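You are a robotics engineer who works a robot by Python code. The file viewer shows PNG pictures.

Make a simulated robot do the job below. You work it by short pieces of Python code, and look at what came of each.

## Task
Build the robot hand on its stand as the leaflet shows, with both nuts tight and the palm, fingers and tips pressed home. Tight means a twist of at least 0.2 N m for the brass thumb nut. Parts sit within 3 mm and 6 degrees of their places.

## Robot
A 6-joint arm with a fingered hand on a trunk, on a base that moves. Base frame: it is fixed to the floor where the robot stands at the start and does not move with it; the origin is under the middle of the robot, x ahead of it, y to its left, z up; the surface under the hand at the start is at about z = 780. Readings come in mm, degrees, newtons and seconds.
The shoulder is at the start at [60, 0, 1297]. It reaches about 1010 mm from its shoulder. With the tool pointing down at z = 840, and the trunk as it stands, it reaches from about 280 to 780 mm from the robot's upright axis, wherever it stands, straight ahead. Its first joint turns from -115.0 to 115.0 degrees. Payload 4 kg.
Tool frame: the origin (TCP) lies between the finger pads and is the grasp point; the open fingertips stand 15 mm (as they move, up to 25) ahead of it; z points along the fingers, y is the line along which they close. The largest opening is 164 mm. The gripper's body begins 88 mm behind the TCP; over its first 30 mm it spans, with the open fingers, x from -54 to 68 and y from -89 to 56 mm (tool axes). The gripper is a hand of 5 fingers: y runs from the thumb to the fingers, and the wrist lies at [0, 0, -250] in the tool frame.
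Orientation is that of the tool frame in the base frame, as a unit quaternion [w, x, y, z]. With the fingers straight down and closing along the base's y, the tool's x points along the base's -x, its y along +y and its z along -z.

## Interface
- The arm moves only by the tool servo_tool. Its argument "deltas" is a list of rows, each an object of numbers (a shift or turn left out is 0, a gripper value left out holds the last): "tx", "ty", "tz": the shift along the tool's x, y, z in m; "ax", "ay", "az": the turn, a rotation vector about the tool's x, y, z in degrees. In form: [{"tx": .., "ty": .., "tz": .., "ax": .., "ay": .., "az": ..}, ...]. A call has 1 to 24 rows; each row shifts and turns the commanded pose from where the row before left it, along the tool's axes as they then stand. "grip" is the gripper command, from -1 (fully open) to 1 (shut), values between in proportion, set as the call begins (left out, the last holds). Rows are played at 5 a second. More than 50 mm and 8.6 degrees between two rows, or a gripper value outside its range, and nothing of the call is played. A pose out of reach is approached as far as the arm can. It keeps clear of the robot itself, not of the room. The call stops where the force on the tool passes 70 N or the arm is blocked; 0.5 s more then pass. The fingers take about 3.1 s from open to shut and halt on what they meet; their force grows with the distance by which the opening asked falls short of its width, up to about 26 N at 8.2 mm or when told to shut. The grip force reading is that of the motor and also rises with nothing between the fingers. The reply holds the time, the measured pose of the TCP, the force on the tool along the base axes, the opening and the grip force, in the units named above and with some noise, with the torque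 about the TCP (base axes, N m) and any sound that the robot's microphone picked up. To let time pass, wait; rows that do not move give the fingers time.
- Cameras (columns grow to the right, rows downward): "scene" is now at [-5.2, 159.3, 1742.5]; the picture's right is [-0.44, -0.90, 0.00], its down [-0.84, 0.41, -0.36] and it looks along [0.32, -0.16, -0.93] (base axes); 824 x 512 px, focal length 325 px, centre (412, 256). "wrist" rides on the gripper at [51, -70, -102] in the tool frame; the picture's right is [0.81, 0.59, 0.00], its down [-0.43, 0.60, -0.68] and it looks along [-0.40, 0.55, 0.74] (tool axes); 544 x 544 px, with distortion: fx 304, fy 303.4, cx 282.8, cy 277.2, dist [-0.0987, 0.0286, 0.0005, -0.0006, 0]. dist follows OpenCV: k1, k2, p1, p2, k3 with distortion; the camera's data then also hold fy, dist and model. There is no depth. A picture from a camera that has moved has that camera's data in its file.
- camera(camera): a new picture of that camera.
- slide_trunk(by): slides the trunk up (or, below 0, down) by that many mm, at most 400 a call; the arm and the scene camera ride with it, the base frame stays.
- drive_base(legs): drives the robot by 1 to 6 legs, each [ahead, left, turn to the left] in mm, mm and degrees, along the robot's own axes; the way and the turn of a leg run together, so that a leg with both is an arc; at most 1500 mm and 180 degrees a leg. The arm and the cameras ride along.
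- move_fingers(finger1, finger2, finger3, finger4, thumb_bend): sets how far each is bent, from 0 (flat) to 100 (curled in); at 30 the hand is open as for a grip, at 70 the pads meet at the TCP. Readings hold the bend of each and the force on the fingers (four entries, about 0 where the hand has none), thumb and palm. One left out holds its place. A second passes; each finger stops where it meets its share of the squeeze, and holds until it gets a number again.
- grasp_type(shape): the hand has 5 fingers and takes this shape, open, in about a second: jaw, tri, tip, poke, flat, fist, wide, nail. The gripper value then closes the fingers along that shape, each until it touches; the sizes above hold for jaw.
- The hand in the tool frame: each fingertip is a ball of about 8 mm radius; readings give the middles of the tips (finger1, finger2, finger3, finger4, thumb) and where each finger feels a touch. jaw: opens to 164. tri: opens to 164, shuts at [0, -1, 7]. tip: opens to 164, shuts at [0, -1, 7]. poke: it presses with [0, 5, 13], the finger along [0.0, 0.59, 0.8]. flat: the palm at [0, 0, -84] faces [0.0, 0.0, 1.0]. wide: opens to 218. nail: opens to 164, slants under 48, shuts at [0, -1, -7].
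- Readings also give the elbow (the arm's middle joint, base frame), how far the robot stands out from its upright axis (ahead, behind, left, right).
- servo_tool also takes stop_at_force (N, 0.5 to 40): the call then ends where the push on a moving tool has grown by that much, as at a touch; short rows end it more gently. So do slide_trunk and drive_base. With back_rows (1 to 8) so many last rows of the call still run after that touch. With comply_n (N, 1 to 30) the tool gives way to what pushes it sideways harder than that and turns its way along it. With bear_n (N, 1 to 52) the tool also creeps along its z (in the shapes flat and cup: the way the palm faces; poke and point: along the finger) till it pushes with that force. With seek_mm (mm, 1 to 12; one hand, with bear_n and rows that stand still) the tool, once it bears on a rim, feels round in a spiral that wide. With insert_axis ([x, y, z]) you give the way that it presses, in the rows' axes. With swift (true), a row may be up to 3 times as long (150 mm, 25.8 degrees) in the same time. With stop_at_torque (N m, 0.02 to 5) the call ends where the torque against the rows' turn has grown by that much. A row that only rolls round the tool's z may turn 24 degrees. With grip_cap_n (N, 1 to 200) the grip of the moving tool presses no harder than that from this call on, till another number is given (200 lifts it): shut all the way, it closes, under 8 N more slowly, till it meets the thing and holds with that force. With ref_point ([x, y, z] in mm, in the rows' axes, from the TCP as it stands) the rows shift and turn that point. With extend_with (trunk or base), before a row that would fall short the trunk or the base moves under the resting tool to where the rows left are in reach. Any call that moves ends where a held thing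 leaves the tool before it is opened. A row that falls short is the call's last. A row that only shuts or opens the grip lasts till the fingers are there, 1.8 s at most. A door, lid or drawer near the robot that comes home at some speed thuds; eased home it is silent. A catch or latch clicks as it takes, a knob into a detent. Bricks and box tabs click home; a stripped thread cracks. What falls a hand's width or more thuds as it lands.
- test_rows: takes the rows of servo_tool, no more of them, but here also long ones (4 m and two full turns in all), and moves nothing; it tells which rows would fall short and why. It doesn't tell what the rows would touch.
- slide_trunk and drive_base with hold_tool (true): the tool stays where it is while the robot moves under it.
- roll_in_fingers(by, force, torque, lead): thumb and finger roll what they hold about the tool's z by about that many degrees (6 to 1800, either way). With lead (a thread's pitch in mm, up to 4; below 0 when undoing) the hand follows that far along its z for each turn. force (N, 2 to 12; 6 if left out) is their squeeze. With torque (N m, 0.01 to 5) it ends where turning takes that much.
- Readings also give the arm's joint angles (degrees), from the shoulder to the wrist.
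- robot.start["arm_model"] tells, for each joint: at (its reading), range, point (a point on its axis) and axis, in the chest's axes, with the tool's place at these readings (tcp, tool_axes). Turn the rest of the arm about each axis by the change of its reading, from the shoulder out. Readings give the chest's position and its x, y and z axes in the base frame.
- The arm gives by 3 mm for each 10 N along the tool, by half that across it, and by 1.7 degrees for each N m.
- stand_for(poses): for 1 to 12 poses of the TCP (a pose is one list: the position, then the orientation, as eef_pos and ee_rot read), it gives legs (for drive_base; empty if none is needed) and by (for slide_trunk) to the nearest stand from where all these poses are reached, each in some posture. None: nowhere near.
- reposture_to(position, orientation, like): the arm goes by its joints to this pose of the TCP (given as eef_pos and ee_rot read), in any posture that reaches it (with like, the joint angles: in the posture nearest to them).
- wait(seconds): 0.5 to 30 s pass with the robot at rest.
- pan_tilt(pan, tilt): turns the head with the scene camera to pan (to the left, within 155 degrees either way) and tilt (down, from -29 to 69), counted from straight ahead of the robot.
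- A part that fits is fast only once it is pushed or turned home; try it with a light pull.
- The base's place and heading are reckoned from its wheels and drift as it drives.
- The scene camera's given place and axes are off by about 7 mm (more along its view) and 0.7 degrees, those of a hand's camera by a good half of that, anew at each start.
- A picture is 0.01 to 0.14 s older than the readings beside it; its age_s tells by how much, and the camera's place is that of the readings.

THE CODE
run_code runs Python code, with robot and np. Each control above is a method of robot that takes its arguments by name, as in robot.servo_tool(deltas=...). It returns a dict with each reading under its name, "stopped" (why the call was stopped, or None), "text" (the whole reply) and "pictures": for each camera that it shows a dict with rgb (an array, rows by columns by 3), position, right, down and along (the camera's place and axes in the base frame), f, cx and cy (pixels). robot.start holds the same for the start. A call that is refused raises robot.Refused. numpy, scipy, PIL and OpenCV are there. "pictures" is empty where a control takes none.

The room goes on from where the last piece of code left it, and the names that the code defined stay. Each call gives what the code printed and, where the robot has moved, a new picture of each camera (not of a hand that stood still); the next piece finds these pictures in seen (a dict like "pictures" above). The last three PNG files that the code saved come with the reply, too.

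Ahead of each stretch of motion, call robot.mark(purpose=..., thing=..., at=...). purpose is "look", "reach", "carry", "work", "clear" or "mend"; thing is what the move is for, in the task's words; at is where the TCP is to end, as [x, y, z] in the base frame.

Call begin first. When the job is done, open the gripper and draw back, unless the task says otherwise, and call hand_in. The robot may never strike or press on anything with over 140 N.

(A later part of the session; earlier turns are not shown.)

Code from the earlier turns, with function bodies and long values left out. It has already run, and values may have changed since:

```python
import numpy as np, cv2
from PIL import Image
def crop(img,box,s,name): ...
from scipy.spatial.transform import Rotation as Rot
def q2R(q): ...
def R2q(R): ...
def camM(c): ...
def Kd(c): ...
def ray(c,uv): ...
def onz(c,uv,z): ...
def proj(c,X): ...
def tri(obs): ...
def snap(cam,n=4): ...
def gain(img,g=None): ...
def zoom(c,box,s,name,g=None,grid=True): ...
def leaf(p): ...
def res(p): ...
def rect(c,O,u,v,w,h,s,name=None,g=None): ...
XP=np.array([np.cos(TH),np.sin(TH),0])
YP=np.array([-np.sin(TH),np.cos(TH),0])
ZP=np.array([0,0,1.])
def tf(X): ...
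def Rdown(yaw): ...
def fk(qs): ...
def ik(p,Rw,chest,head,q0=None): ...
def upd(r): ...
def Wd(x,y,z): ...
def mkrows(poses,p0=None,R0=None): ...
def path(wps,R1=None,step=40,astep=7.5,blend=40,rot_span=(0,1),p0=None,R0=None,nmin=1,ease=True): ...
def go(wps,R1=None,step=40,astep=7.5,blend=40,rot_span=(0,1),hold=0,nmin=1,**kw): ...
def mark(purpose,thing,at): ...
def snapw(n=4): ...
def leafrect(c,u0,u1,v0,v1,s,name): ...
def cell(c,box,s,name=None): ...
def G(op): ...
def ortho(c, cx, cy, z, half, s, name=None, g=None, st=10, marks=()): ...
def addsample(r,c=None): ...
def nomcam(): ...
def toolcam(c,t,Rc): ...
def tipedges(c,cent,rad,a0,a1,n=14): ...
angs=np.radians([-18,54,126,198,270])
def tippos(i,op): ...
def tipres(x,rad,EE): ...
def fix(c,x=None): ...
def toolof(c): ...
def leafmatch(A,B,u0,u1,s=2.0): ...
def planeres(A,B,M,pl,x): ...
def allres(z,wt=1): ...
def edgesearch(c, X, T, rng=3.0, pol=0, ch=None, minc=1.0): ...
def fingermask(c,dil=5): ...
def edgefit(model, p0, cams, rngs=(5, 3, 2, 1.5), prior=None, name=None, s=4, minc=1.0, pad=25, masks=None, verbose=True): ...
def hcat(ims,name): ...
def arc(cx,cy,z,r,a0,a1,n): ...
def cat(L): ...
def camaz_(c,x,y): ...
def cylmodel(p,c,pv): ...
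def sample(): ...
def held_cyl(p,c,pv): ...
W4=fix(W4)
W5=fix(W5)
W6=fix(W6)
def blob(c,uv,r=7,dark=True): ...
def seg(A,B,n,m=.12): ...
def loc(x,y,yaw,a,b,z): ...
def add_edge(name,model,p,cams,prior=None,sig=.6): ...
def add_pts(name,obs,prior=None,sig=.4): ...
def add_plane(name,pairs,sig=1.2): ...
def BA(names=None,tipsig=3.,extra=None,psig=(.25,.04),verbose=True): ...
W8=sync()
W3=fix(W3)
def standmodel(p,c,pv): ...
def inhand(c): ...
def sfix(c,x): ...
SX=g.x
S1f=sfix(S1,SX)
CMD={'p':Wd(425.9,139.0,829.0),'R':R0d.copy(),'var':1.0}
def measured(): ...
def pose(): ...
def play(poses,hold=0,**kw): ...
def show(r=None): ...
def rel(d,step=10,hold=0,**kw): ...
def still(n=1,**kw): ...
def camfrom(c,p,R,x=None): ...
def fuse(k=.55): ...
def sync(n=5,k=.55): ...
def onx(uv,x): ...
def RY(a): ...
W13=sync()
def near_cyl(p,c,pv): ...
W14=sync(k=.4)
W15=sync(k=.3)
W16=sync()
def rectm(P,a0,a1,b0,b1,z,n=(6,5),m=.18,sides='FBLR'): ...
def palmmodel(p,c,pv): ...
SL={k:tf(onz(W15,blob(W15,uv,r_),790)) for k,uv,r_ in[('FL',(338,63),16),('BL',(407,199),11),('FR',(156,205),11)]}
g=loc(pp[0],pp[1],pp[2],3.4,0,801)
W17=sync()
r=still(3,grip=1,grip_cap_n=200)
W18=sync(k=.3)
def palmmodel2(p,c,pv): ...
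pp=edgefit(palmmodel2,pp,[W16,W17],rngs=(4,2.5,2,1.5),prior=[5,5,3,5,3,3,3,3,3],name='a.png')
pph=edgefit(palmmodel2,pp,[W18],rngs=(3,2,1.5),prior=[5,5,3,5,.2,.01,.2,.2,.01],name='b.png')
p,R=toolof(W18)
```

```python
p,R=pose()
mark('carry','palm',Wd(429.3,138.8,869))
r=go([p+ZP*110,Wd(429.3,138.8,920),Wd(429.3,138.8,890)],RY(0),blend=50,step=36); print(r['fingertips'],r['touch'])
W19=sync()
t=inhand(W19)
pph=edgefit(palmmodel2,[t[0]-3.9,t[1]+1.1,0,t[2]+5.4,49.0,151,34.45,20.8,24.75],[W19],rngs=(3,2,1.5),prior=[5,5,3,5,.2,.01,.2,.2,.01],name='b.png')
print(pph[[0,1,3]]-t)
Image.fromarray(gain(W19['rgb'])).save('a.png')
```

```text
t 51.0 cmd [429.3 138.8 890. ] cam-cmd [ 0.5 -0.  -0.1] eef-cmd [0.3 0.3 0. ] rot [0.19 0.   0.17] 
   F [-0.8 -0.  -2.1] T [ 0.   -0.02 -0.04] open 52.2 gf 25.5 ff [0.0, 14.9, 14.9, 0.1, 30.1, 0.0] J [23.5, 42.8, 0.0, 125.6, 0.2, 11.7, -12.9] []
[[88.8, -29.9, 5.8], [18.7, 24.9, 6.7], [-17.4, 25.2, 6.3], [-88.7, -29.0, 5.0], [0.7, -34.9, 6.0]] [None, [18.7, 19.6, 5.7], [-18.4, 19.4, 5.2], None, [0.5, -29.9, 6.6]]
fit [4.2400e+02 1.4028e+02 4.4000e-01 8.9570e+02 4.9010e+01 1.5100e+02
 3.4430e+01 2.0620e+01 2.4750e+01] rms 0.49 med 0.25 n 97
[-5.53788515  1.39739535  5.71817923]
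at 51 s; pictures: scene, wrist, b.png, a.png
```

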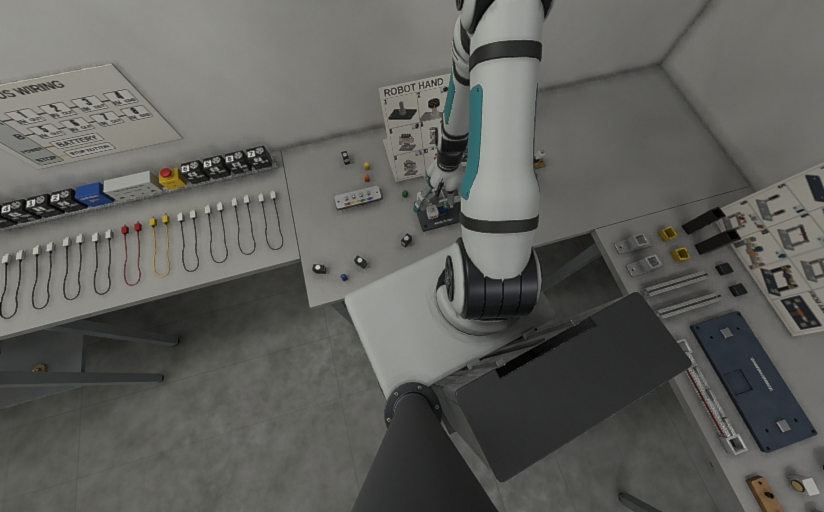

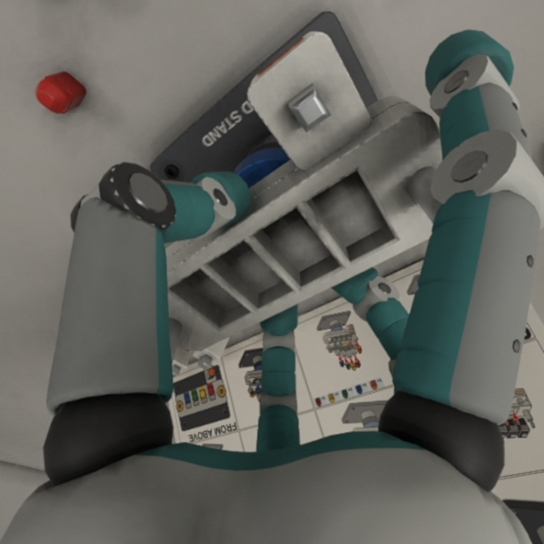

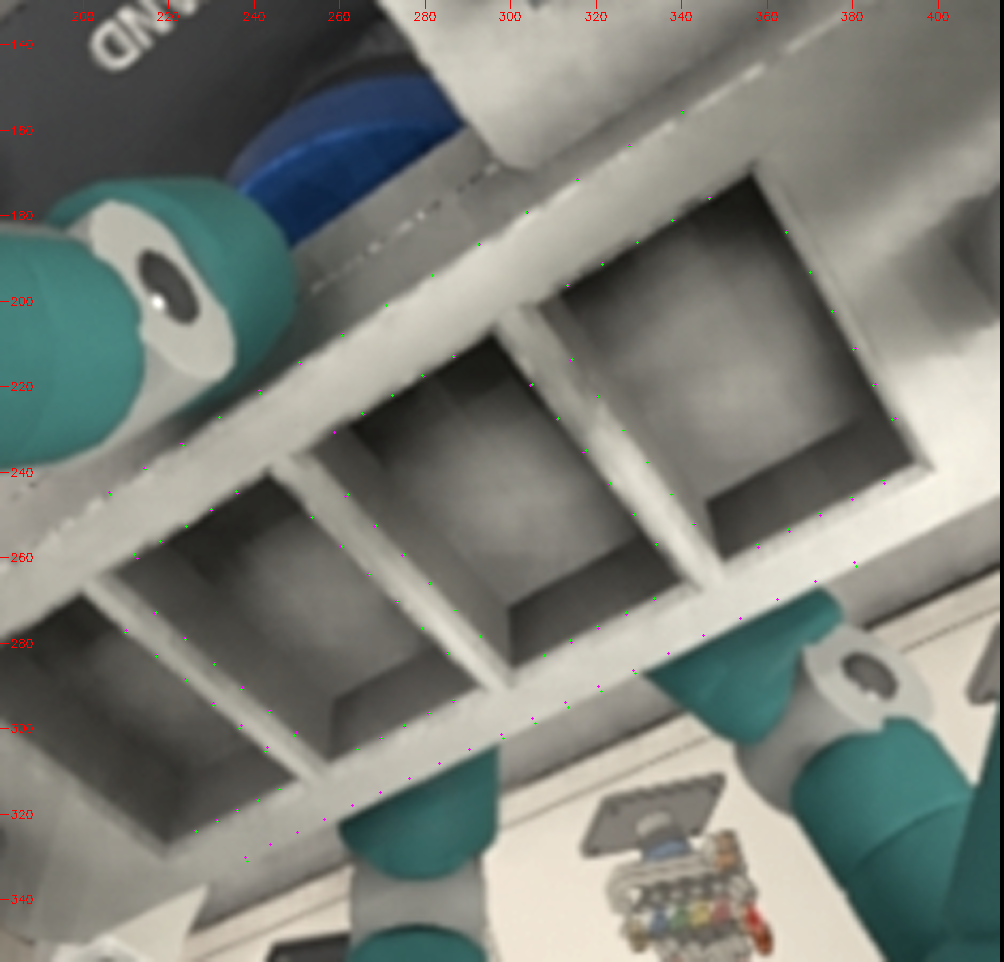

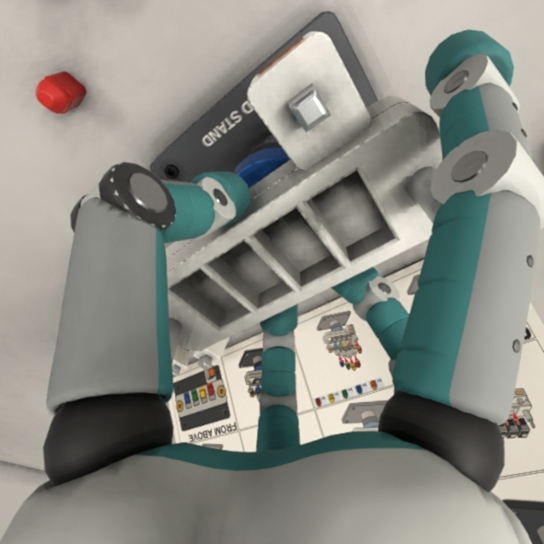

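```python
def ogray(c,x0,x1,y0,y1,z,s=4):
    a,b=np.meshgrid(np.arange(x0,x1,1/s),np.arange(y0,y1,1/s),indexing='ij'); X=a[...,None]*XP+b[...,None]*YP+z*ZP
    uv=proj(c,X.reshape(-1,3)).reshape(a.shape+(2,)).astype(np.float32)
    return cv2.remap(c['rgb'].astype(np.float32).mean(2),uv[...,0],uv[...,1],cv2.INTER_CUBIC)
def patchoff(ref,c,x0,x1,y0,y1,z,rng=5,s=4,dz=0):
    A=ogray(ref,x0,x1,y0,y1,z,s); B=ogray(c,x0-rng,x1+rng,y0-rng,y1+rng,z+dz,s)
    m=cv2.matchTemplate(B,A,cv2.TM_CCOEFF_NORMED); i,j=np.unravel_index(m.argmax(),m.shape)
    def sub(a,b,c_): return .5*(a-c_)/(a-2*b+c_+1e-12)
    di=sub(m[i-1,j],m[i,j],m[i+1,j]) if 0<i<m.shape[0]-1 else 0; dj=sub(m[i,j-1],m[i,j],m[i,j+1]) if 0<j<m.shape[1]-1 else 0
    return np.array([(i+di)/s-rng,(j+dj)/s-rng,m[i,j]]).round(2)
SP={'FL':(376,392,193,210,790),'FR':(376,391,70,85,790),'BL':(459,475,194,210,790),'HAND':(378,394,143,175,790),'TAND':(378,394,104,132,790),'cornerFL':(366,380,203,219,790)}
def standloc(c,keys=None):
    return {k:patchoff(W15,c,*SP[k]) for k in (keys or SP)}
print(standloc(W19)); print(standloc(W13)); print(standloc(W14))
def palm6(p,c,pv):
    X,T=palmmodel2(np.r_[p[:4],49.0,151,34.45,20.7,24.75],c,np.r_[pv[:4],49.0,151,34.45,20.7,24.75])
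    P=lambda a,b,z:loc(p[0],p[1],p[2],a,b,z)
    L=[(X,T)]+[seg(P(17.2,k*24.75-9,p[3]-p[6]),P(17.2,k*24.75+9,p[3]-p[6]),5) for k in(-.5,.5,1.5)]
    X,T=cat(L); C=Wd(p[0],p[1],p[3]); Rr=Rot.from_rotvec(np.radians(p[4])*XP+np.radians(p[5])*YP).as_matrix()
    return (X-C)@Rr.T+C,T@Rr.T
for c,y0 in((W18,3.67),(W19,.3)):
    t=inhand(c); q=edgefit(palm6,[t[0]-4.5,t[1]+1.2,y0,t[2]+5.5,0,0,12],[c],rngs=(4,3,2,1.5),prior=[5,5,3,5,3,3,3],name='a.png'); print(q[[0,1,3]]-t)
```

```text
{'FL': array([ 3.05, -4.31,  0.3 ]), 'FR': array([0.2 , 0.28, 0.91]), 'BL': array([-2.2,  5. ,  0.4]), 'HAND': array([5.  , 5.  , 0.33]), 'TAND': array([0.18, 0.03, 0.98]), 'cornerFL': array([5.  , 3.11, 0.61])}
{'FL': array([-0.79,  0.08,  0.86]), 'FR': array([-0.74,  0.47,  0.89]), 'BL': array([-1.32,  1.21,  0.75]), 'HAND': array([-0.44,  0.23,  0.98]), 'TAND': array([-0.53,  0.28,  0.99]), 'cornerFL': array([ 0.21, -0.2 ,  0.95])}
{'FL': array([ 0.39, -0.44,  0.86]), 'FR': array([-5.  ,  2.32,  0.18]), 'BL': array([-1.11, -5.  ,  0.55]), 'HAND': array([ 0.69, -0.13,  0.98]), 'TAND': array([0.54, 0.01, 0.79]), 'cornerFL': array([ 0.7 , -0.33,  0.92])}
fit [ 3.8567e+02 -1.8818e+02  3.5800e+00  8.0608e+02 -8.0000e-02 -1.8000e-01
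  1.0760e+01] rms 0.41 med 0.13 n 107
[-3.65770447  0.81387538  5.71215785]
fit [ 4.2435e+02  1.4004e+02 -2.0000e-01  8.9508e+02 -1.2500e+00 -6.5000e-01
  1.0670e+01] rms 0.41 med 0.19 n 114
[-5.18601701  1.16286596  5.10377759]
at 51 s; pictures: a.png
```

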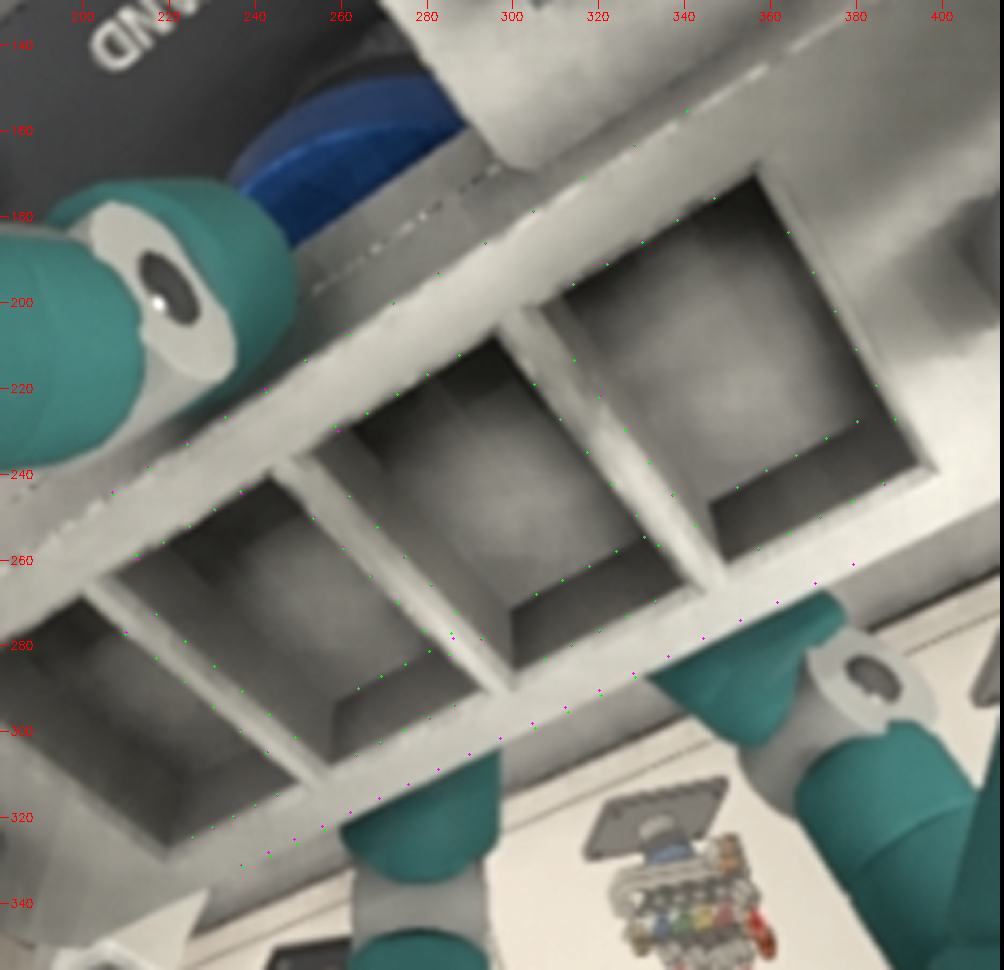

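```python
p,R=pose()
r=play([(p+Wd(1.0,.65,-4),R)]+[(p+Wd(1.0,.65,-4-4*i),R) for i in range(1,7)],stop_at_force=10); show(r)
```

```text
t 53.0 cmd [430.5 139.5 870.4] cam-cmd [ 1.2 -0.2  0.2] eef-cmd [-0.7 -1.1 -0.2] rot [0.2  0.08 0.02] 
   F [-1.  -2.   2.9] T [0.05 0.02 0.04] open 52.0 gf 26.5 ff [0.0, 14.9, 14.5, 0.0, 30.7, 0.1] J [23.3, 46.3, 0.0, 123.9, 0.3, 9.9, -12.9] ['heard: snap', "stopped in row 7: the force on the tool changed by as much as was asked; the commanded pose now lies on the row's line, as far along as the tool got"]
at 53 s; pictures: scene, wrist
```

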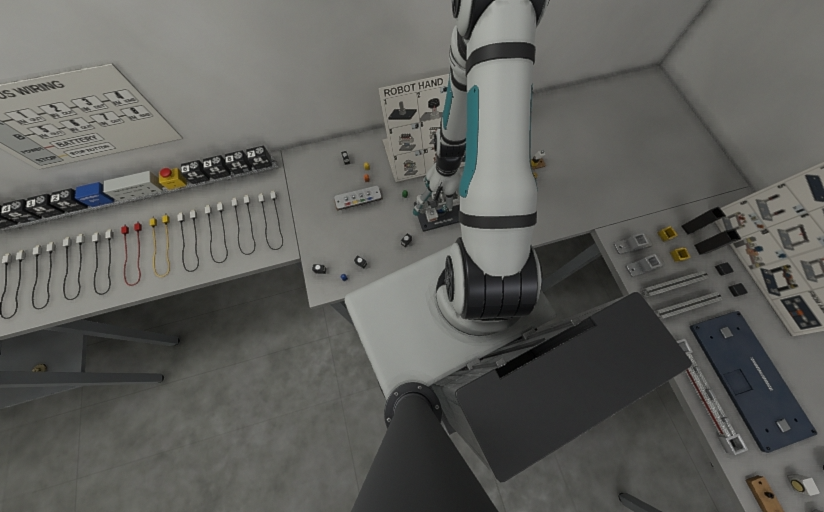

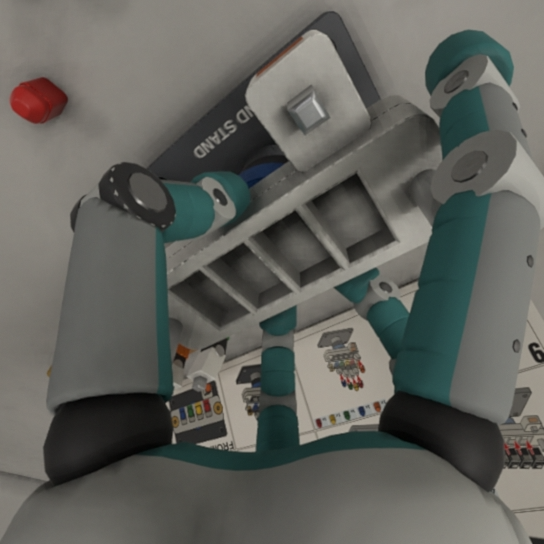

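```python
mark('work','palm',CMD['p'])
r=rel((0,0,-4.5),step=2.5,hold=2)
r=rel((0,0,7.5),step=4,hold=2)
```

```text
t 53.9 cmd [430.5 139.5 865.9] cam-cmd [-0.1 -0.9  3. ] eef-cmd [-0.7 -0.5  2.9] rot [0.18 0.09 0.11] 
   F [-1.9 -1.1 11.4] T [0.01 0.06 0.04] open 52.1 gf 26.4 ff [0.0, 14.6, 14.5, 0.1, 31.6, 0.0] J [23.3, 46.6, 0.0, 123.7, 0.1, 9.9, -12.7] ['mean force: [-2.34, -0.86, 11.74]']
t 54.8 cmd [430.5 139.5 873.4] cam-cmd [-0.8 -0.8 -3.4] eef-cmd [-0.1  0.2 -1.6] rot [0.19 0.13 0.05] 
   F [ 0.4  0.8 -3.7] T [0.03 0.05 0.05] open 51.8 gf 25.6 ff [0.1, 14.1, 14.0, 0.0, 28.3, 0.0] J [23.4, 46.1, 0.0, 124.1, 0.4, 9.9, -13.1] ['mean force: [0.11, 0.2, -3.19]']
at 55 s; pictures: scene, wrist
```

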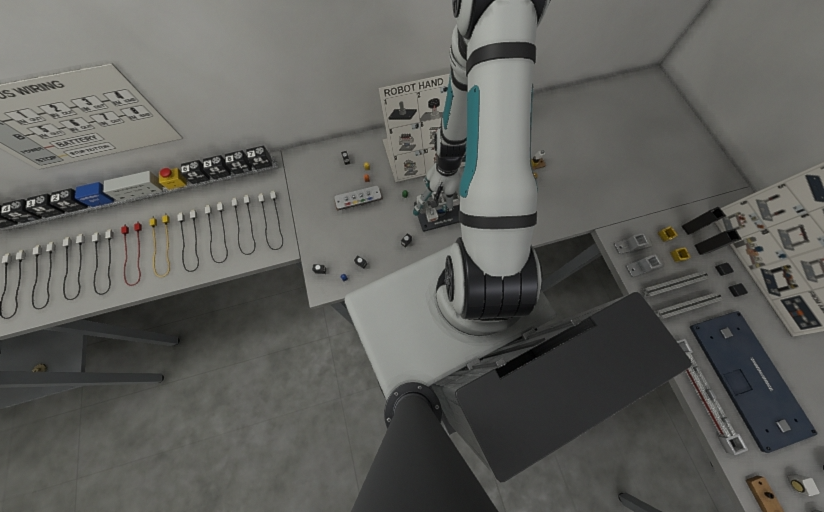

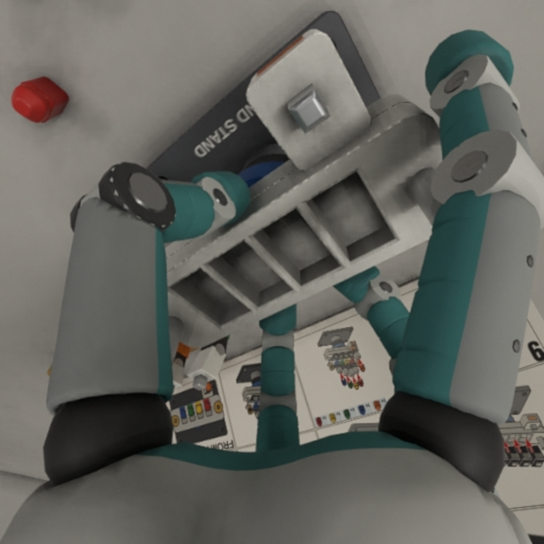

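```python
pm,Rm,pc,pe=measured()
W20=camfrom(snapw(5),pm,Rm); t=tf(pm); print(t)
q=edgefit(palm6,[t[0]-5,t[1]+1.2,0,t[2]+5,0,0,10.7],[W20],rngs=(4,3,2,1.5),prior=[5,5,3,5,3,3,3]); print(q[[0,1,3]]-t)
for dz in(-2,0,2): print(dz,patchoff(W15,W20,378,394,104,140,790,dz=dz))
zoom(W20,(190,90,330,210),8,'a.png');
```

```text
[430.10567064 139.18877569 870.89703325]
fit [ 4.2495e+02  1.4027e+02 -1.0000e-02  8.7565e+02  1.2000e-01  4.7000e-01
  1.0590e+01] rms 0.38 med 0.12 n 113
[-5.15896514  1.07801139  4.75754373]
-2 [ 0.24 -0.85  0.98]
0 [-0.02 -0.1   0.99]
2 [-0.27  0.64  0.98]
at 55 s; pictures: a.png
```

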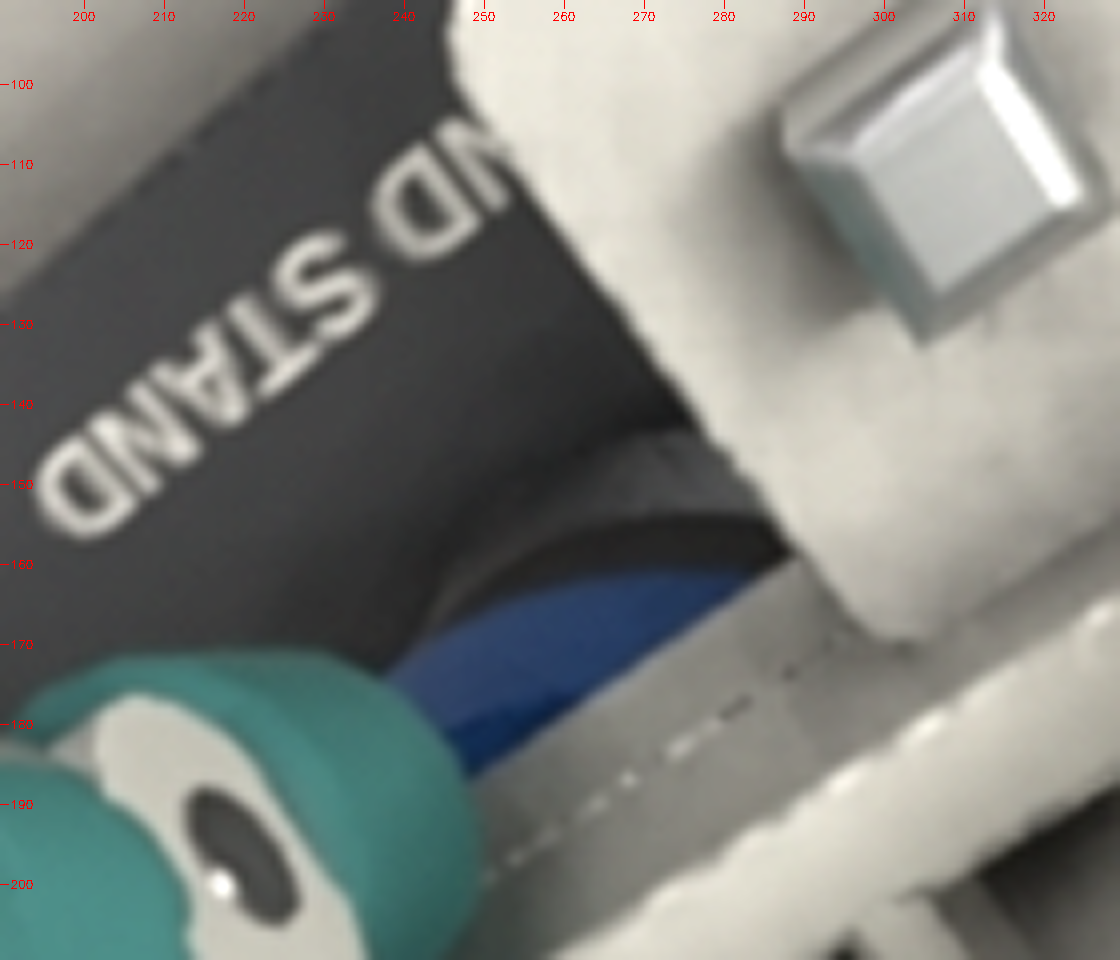

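```python
CMD['p'][2]=872.3
mark('clear','palm',CMD['p']+ZP*60)
r=upd(robot.grasp_type(shape='tip')); show(r); print(r['fingertips'],r['bend'])
W21=sync(k=.5)
```

```text
t 55.7 cmd [430.5 139.5 872.3] cam-cmd [-0.4 -0.6 -0.3] eef-cmd [ 2.  -1.2  0.2] rot [0.1  0.03 0.11] 
   F [0.7 1.1 0.1] T [ 0.01 -0.04 -0.01] open 152.3 gf 0.1 ff [0.0, 0.1, 0.0, 0.0, 0.0, 0.0] J [23.3, 46.0, 0.0, 124.0, 0.2, 10.0, -12.8] []
[[111.9, -36.3, -10.2], [47.8, 66.2, 9.3], [-48.3, 67.5, 8.5], [-111.5, -36.0, -10.1], [0.3, -85.0, 7.9]] [0.0, 34.0, 33.0, 0.0, 33.0]
at 56 s; pictures: scene, wrist
```

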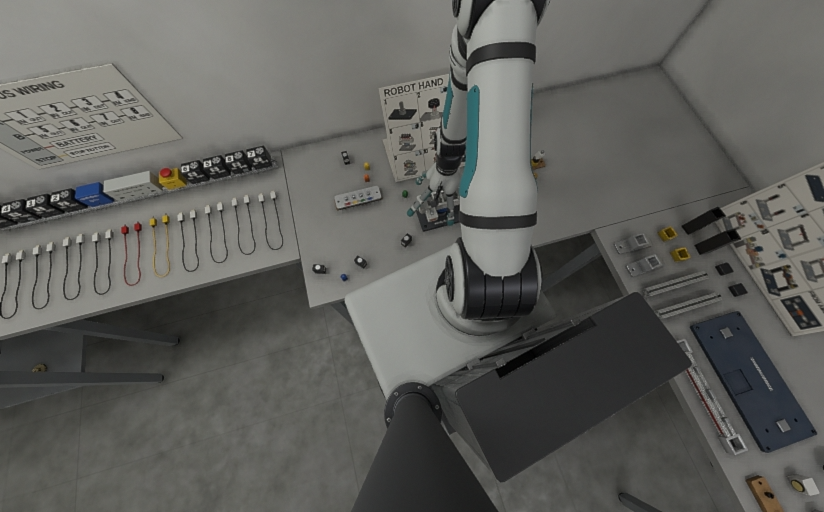

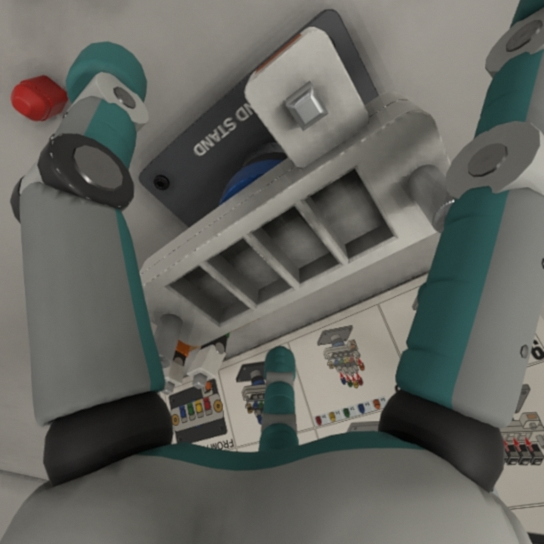

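```python
t=inhand(W21)
PALM=edgefit(palm6,[425,140.3,0,875.6,0,0,10.7],[W21],rngs=(4,3,2,1.5),prior=[5,5,3,5,3,3,3]); print(standloc(W21,['FR','TAND']))
S3=sfix(snap('scene',12),SX)
ims=[ortho(S3,x,y,813,35,6,None) for x,y in[(349,274),(345,420),(355,553),(708,397)]]
hcat(ims,'a.png')
hcat([zoom(W4,(205,300,255,355),8,None,g=2.5),zoom(W5,(200,362,255,422),8,None,g=2.5),zoom(W6,(195,388,250,450),8,None,g=2.5)],'b.png')
```

```text
fit [ 4.2506e+02  1.4008e+02  9.0000e-02  8.7623e+02  2.0000e-01 -4.4000e-01
  1.1250e+01] rms 0.43 med 0.21 n 126
{'FR': array([ 0.27, -0.67,  0.99]), 'TAND': array([ 0.29, -0.64,  0.98])}
at 56 s; pictures: a.png, b.png
```

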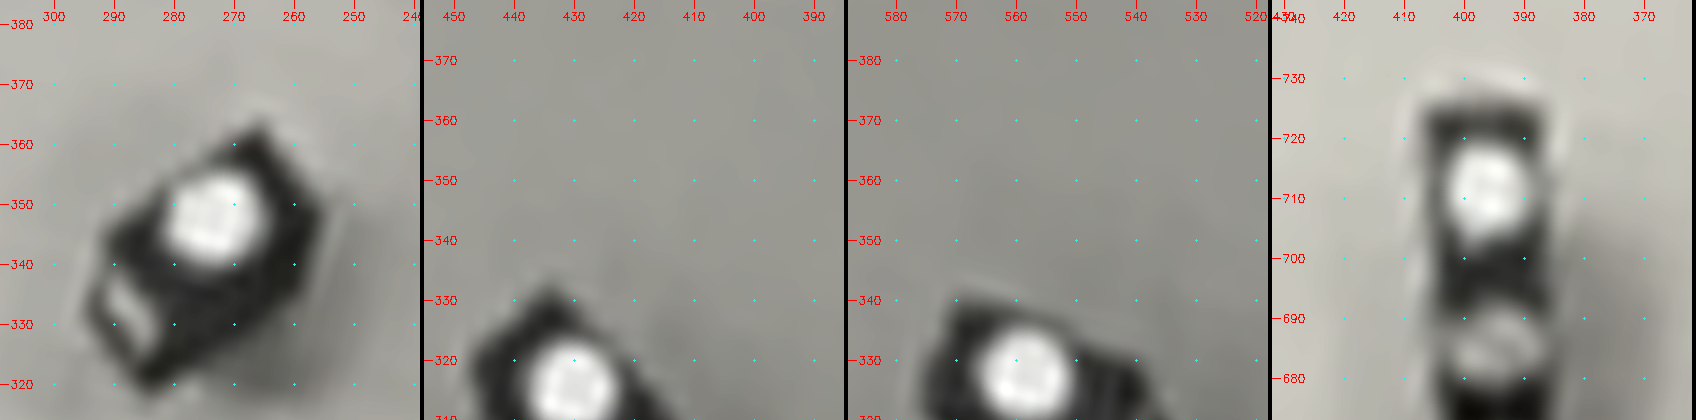

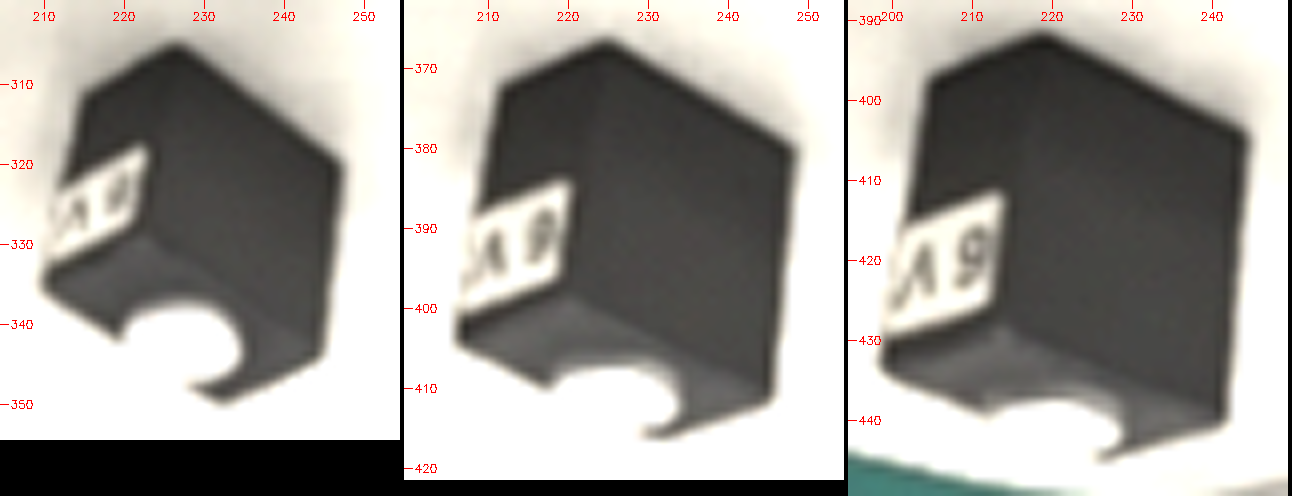

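```python
def boxedges(c,x,y,yaw,a,b,z0,z1,vis,n=8,m=.15,sil=True,tilt=(0,0),piv=None,drop=()):
    # vis=(x,y,yaw,z0,z1) for visibility. Returns silhouette (or all visible) edges
    Rr=Rot.from_rotvec(np.radians(tilt[0])*XP+np.radians(tilt[1])*YP).as_matrix(); C=Wd(x,y,z1 if piv is None else piv)
    P=lambda i,j,k:C+Rr@(loc(x,y,yaw,i*a/2,j*b/2,z1 if k>0 else z0)-C)
    d=tf(c['position']); cs,sn=np.cos(np.radians(vis[2])),np.sin(np.radians(vis[2])); da=cs*(d[0]-vis[0])+sn*(d[1]-vis[1]); db=-sn*(d[0]-vis[0])+cs*(d[1]-vis[1])
    fv={(0,1):da>vis[5]/2,(0,-1):da<-vis[5]/2,(1,1):db>vis[6]/2,(1,-1):db<-vis[6]/2,(2,1):d[2]>vis[4],(2,-1):False}
    L=[]
    for ax in range(3):
        o=[k for k in range(3) if k!=ax]
        for s1 in(1,-1):
            for s2 in(1,-1):
                v1,v2=fv[(o[0],s1)],fv[(o[1],s2)]
                if (v1!=v2) or (not sil and v1 and v2):
                    A=[0,0,0];A[o[0]]=s1;A[o[1]]=s2; B=list(A); A[ax]=-1;B[ax]=1
                    if any(f_(ax,A) for f_ in drop): continue
                    L.append(seg(P(*A),P(*B),n,m))
    return L
def servofree(p,c,pv):
    return cat(boxedges(c,p[0],p[1],p[2],p[3],p[4],p[5],p[6],(pv[0],pv[1],pv[2],pv[5],pv[6],pv[3],pv[4])))
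W4,W5,W6=fix(W4),fix(W5),fix(W6)
print(tf(tri([(W4,(226.5,304.7)),(W5,(224.5,366)),(W6,(218.7,391.5))])[0]),tf(onz(W4,(226.5,304.7),780)),tf(onz(W4,(247,319.5),780)),tf(onz(W4,(214.7,311.5),780)))
A_=tf(onz(W4,(226.5,304.7),780));B_=tf(onz(W4,(247,319.5),780));C_=tf(onz(W4,(214.7,311.5),780)); cen=(B_+C_)/2
m1=edgefit(servofree,[cen[0],cen[1],np.degrees(np.arctan2(B_[1]-A_[1],B_[0]-A_[0])),33,20,779.8,814],[W4,W5,W6],prior=[5,5,5,3,3,.2,5],name='a.png',s=5)
ims=[ortho(S3,x,y,813,30,6,None) for x,y in[(345,277),(311,427),(326,555)]]
hcat(ims,'b.png')
```

```text
[693.93410867 407.40005285 779.4498744 ] [693.22557043 407.39444224 780.        ] [723.60588163 409.11638798 780.        ] [693.88506547 389.82944676 780.        ]
fit [709.76 399.8    1.96  31.93  18.74 779.81 811.5 ] rms 0.44 med 0.29 n 139
at 56 s; pictures: a.png, b.png
```

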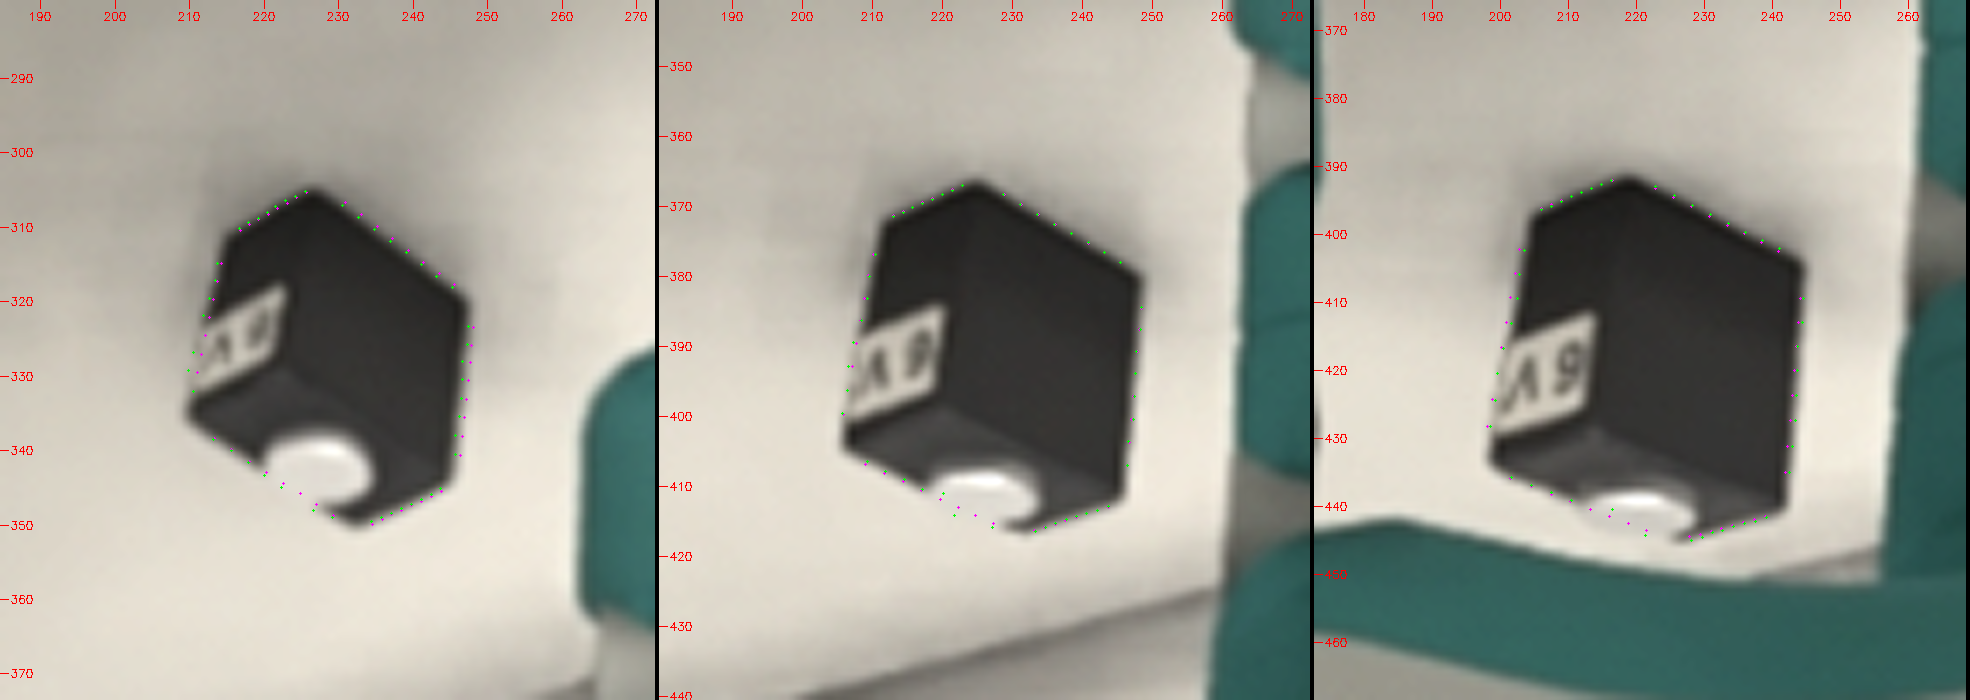

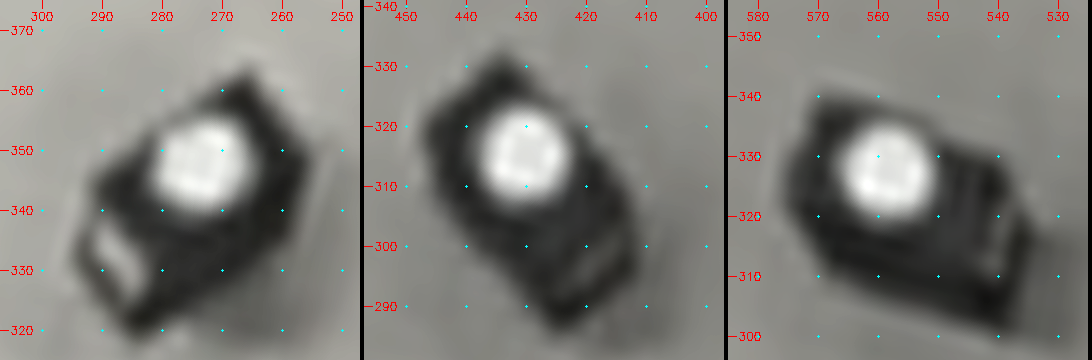

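```python
# finger model: (radius, z) of knuckle, distal joint, tip by bend
FB=[0,30,42,50,59,64,70]
FK=[(82,-55),(74,-49),(75,-51),(71,-47),(63,-43),(58,-42),(51,-41)]
FD=[(103,-28),(85,-16),(68,-17),(57,-16),(43,-15),(34,-14),(24,-11)]
FT=[(117,-10),(90,7),(65.3,6.7),(49,6),(30.6,6),(20.3,6.5),(8,7)]
def handpts(bends):
    P_=[];Rr=[];nm=[]
    for i,b in enumerate(bends):
        it=lambda T:np.array([np.interp(b,FB,[t[0] for t in T]),np.interp(b,FB,[t[1] for t in T])])
        ch=[np.array([46,-100.]),it(FK),it(FD),it(FT)]; rad=[14,14,11,9]
        u=np.array([np.cos(angs[i]),np.sin(angs[i]),0])
        for j in range(3):
            for t in np.linspace(0,1,7):
                q=ch[j]*(1-t)+ch[j+1]*t; P_.append(u*q[0]+ZP*q[1]); Rr.append(rad[j]*(1-t)+rad[j+1]*t); nm.append('f%d.%d'%(i+1,j))
    for z in(-135,-175,-215): P_.append([0,0,z]);Rr.append(58 if z>-150 else 48);nm.append('body')
    P_.append([51,-70,-112]);Rr.append(22);nm.append('cam')
    return np.array(P_,float),np.array(Rr),nm
OB={}
def ob(name,x,y,yaw,a,b,z0,z1): OB[name]=(x,y,yaw,a,b,z0,z1)
def obdist(X,o):
    x,y,yaw,a,b,z0,z1=o; cs,sn=np.cos(np.radians(yaw)),np.sin(np.radians(yaw)); dx=X@XP-x; dy=X@YP-y
    q=np.c_[np.abs(cs*dx+sn*dy)-a/2,np.abs(-sn*dx+cs*dy)-b/2,np.abs(X[:,2]-(z0+z1)/2)-(z1-z0)/2]
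    return np.linalg.norm(np.clip(q,0,None),axis=1)+np.minimum(q.max(1),0)
def leafdist(X):
    x=X@XP;y=X@YP;z=X[:,2]; d=-(x-577)*.866+(z-780)*.5
    return np.linalg.norm(np.c_[np.clip(d,0,None),np.clip(np.abs(y-40)-213,0,None),np.clip(z-1045,0,None)],axis=1)
def clear(poses,bends,skip=(),thr=15,bends1=None):
    res={}; n=len(poses); PP=[]
    for i,(p,R) in enumerate(poses):
        PP.append((p,R,i/max(n-1,1)))
        if i+1<n:
            for t in(.33,.67): PP.append((p+(poses[i+1][0]-p)*t,R@Rot.from_rotvec(t*Rot.from_matrix(R.T@poses[i+1][1]).as_rotvec()).as_matrix(),(i+t)/max(n-1,1)))
    for p,R,f_ in PP:
        b=bends if bends1 is None else np.array(bends)*(1-f_)+np.array(bends1)*f_
        H,rad,nm=handpts(b); X=p+H@R.T
        for k in list(OB)+['leaflet']:
            if k in skip: continue
            d=(leafdist(X) if k=='leaflet' else obdist(X,OB[k]))-rad; j=d.argmin()
            if d[j]<thr and(k not in res or d[j]<res[k][0]): res[k]=(round(float(d[j]),1),nm[j],tf(p).round(0).tolist())
    return res
PC=np.array([425.0,140.4]); PZ=875.9
ob('plate',425.3,139.7,0,110,150,780,790); ob('rings',425.3,139.9,0,52,52,790,849); ob('palm',*PC,0,50,151,849,876); ob('tblock',PC[0]-40,PC[1]+42,0,30,29,849,875)
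ob('postL',PC[0],PC[1]+65.5,0,10,10,876,918); ob('postR',PC[0],PC[1]-65.5,0,10,10,876,918)
SERV={'m2':(346,276.5,-55),'m3':(312.5,428.5,41),'m4':(327,554.5,72),'m1':(709.8,399.8,2)}
for k,v in SERV.items(): ob(k,*v,32,19,780,814.5)
tb=tf(onz(S1f,(343.3,276.3),792)); print(tb)
TIPS={'yellow':(663,333),'orange':(615,344),'blue':tuple(tb[:2]),'green':(518,232),'red':(307,60.7)}
for k,v in TIPS.items(): ob('tip_'+k,*v,0,17,17,780,806)
ob('cover',544,390,0,50,152,780,815); ob('rack',515,-95,0,26,260,780,865); ob('nut1',281,115,0,23,23,780,805); ob('nut2',460,-210,0,23,23,780,805)
print(tf(onz(fix(W3),(358.5,186),781)),tf(onz(fix(W8),(487,239),781)))
def bend(rho): return 70-(rho-8)/2.05
x,y,yw=SERV['m2']; g=loc(x,y,yw,12,0,810.5); p,R=pose()
ps=path([p+ZP*85,g+ZP*140,g+ZP*55],RY(yw),blend=45,rot_span=(.22,.85))
print(len(ps),clear([pose()]+ps,[0,33,33,0,33],bends1=[0,52,52,0,52]))
print(clear([(g+ZP*55,RY(yw)),(g+ZP*25,RY(yw)),(g,RY(yw))],[0,63,63,0,53]))
print(robot.test_rows(deltas=mkrows(ps))['text'])
```

```text
[283.46266061 491.21889354 792.        ]
[578.32834573 250.71686157 781.        ] [576.20029866 248.71998155 781.        ]
14 {'postL': (4.0, 'f1.0', [431.0, 139.0, 872.0]), 'postR': (5.3, 'f4.0', [431.0, 139.0, 872.0]), 'tblock': (13.7, 'f3.1', [353.0, 267.0, 866.0])}
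{'tblock': (7.1, 'f3.0', [353.0, 267.0, 827.0]), 'm2': (5.6, 'f2.2', [353.0, 267.0, 810.0])}
every row is in reach
fingertips at the last pose, as now bent (base frame): [[480.0, 276.0, 874.0], [472.0, 154.0, 858.0], [377.0, 110.0, 858.0], [277.0, 184.0, 875.0], [357.0, 278.0, 858.0]]
at 56 s; pictures: scene, wrist
```

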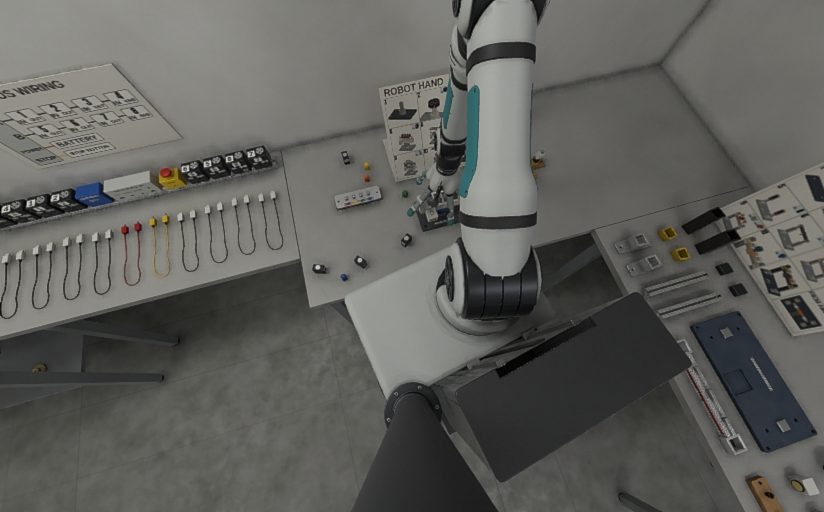

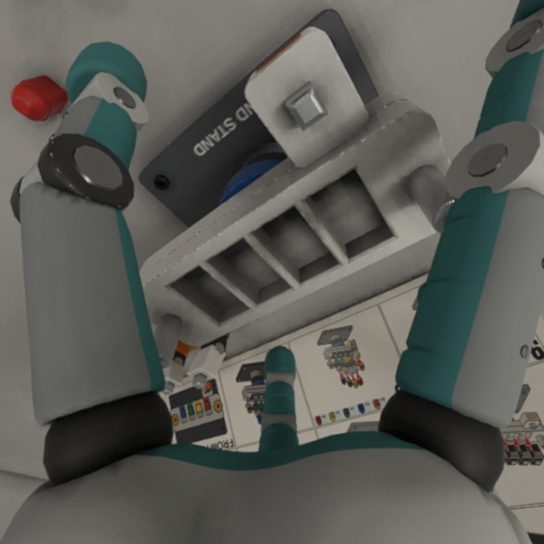

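```python
mark('reach','servo',g)
r=play(ps,grip=G(80)); show(r); print(r['fingertips'],r['bend'])
W22=sync()
SD=[32,19,31.7]
def servotab(p,c,pv):
    return cat(boxedges(c,p[0],p[1],p[2],p[3],p[4],779.9,p[5],(pv[0],pv[1],pv[2],779.9,pv[5],pv[3],pv[4])))
q=edgefit(servotab,[*SERV['m2'],32,19,811.6],[W22],rngs=(8,5,3,2,1.5),prior=[8,8,8,1,1,1],name='a.png',minc=2)
```

```text
t 59.1 cmd [352.9 266.7 865.5] cam-cmd [-1.7  0.6 -0.8] eef-cmd [-2.3 -0.5 -0.4] rot [-0.23  0.06 -0.02] 
   F [0.1 0.3 0.7] T [ 0.02 -0.03  0.  ] open 80.0 gf 0.1 ff [0.1, 0.0, 0.0, 0.0, 0.0, 0.0] J [2.5, 44.6, 0.0, 137.2, 3.7, -2.0, 59.4] []
[[110.2, -35.1, -8.6], [27.9, 39.1, 6.3], [-28.2, 38.8, 5.9], [-113.4, -37.3, -11.5], [0.2, -48.7, 6.6]] [2.0, 51.0, 51.0, 0.0, 50.0]
fit [349.   276.16 -55.06  32.06  18.52 813.27] rms 0.31 med 0.12 n 47
at 59 s; pictures: scene, wrist, a.png
```

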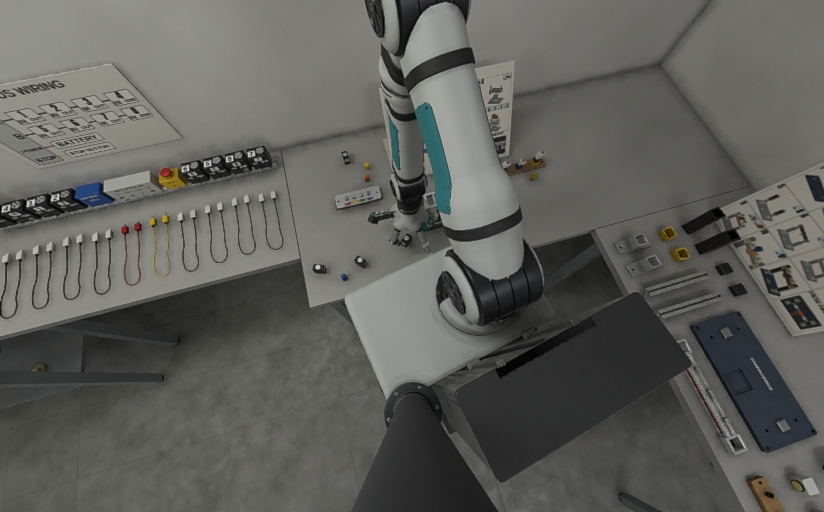

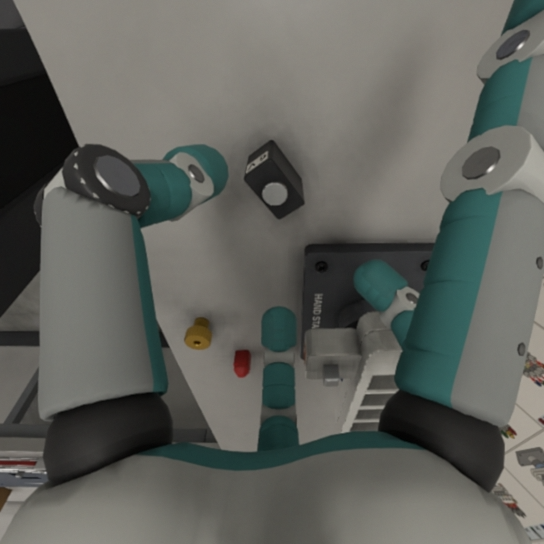

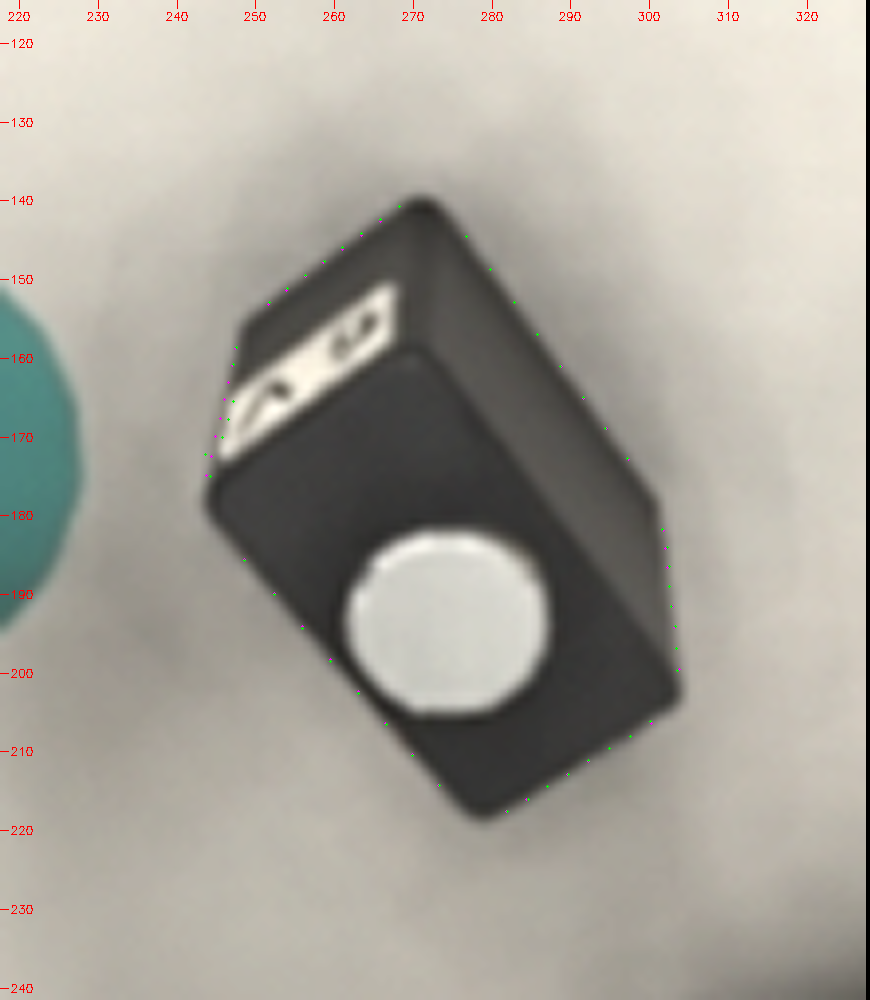

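```python
print('FL',tf(onz(W22,blob(W22,(321,266),8),790)),patchoff(W15,W22,376,392,193,210,790))
Wn=fix(W22); 
print('nut1',tf(onz(W22,(196.5,343),803)),'red',tf(onz(W22,(242,363),792)))
def fingers(f1,f2,f3,f4,th):
    r=upd(robot.move_fingers(finger1=f1,finger2=f2,finger3=f3,finger4=f4,thumb_bend=th)); show(r); print('   ',r['bend'],r['fingertips'],r.get('touch')); return r
SPRE=(0,bend(22),bend(22),0,bend(43)); print(SPRE)
ob('m2',q[0],q[1],q[2],33,20,780,814.5)
g=loc(q[0],q[1],q[2],12,0,811)
print(clear([(g+ZP*55,RY(q[2])),(g+ZP*25,RY(q[2])),(g,RY(q[2]))],SPRE))
fingers(*SPRE)
```

```text
FL [382.51265956 200.90388083 790.        ] [-1.6  -0.05  0.79]
nut1 [270.59391321 117.58469898 803.        ] red [307.00008242  63.88917673 792.        ]
(0, 63.170731707317074, 63.170731707317074, 0, 52.92682926829268)
{'tblock': (4.5, 'f3.0', [356.0, 266.0, 828.0]), 'm2': (4.6, 'f3.2', [356.0, 266.0, 819.0])}
t 60.4 cmd [351.8 266.7 865.2] cam-cmd [-0.9  0.5  0. ] eef-cmd [-1.4 -0.6  0.4] rot [-0.06  0.1  -0.07] 
   F [-0.7  0.2  0.6] T [0.01 0.   0.02] open 102.2 gf 0.1 ff [0.0, 0.0, 0.1, 0.0, 0.0, 0.0] J [2.5, 44.5, 0.0, 137.3, 3.5, -2.0, 59.4] ['mean force: [0.08, 0.13, -0.13]']
    [0.0, 62.0, 62.0, 0.0, 52.0] [[115.6, -36.9, -13.8], [14.8, 19.8, 7.2], [-13.0, 19.1, 7.4], [-117.9, -37.9, -16.0], [0.8, -45.0, 6.4]] None
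at 60 s; pictures: scene, wrist
```

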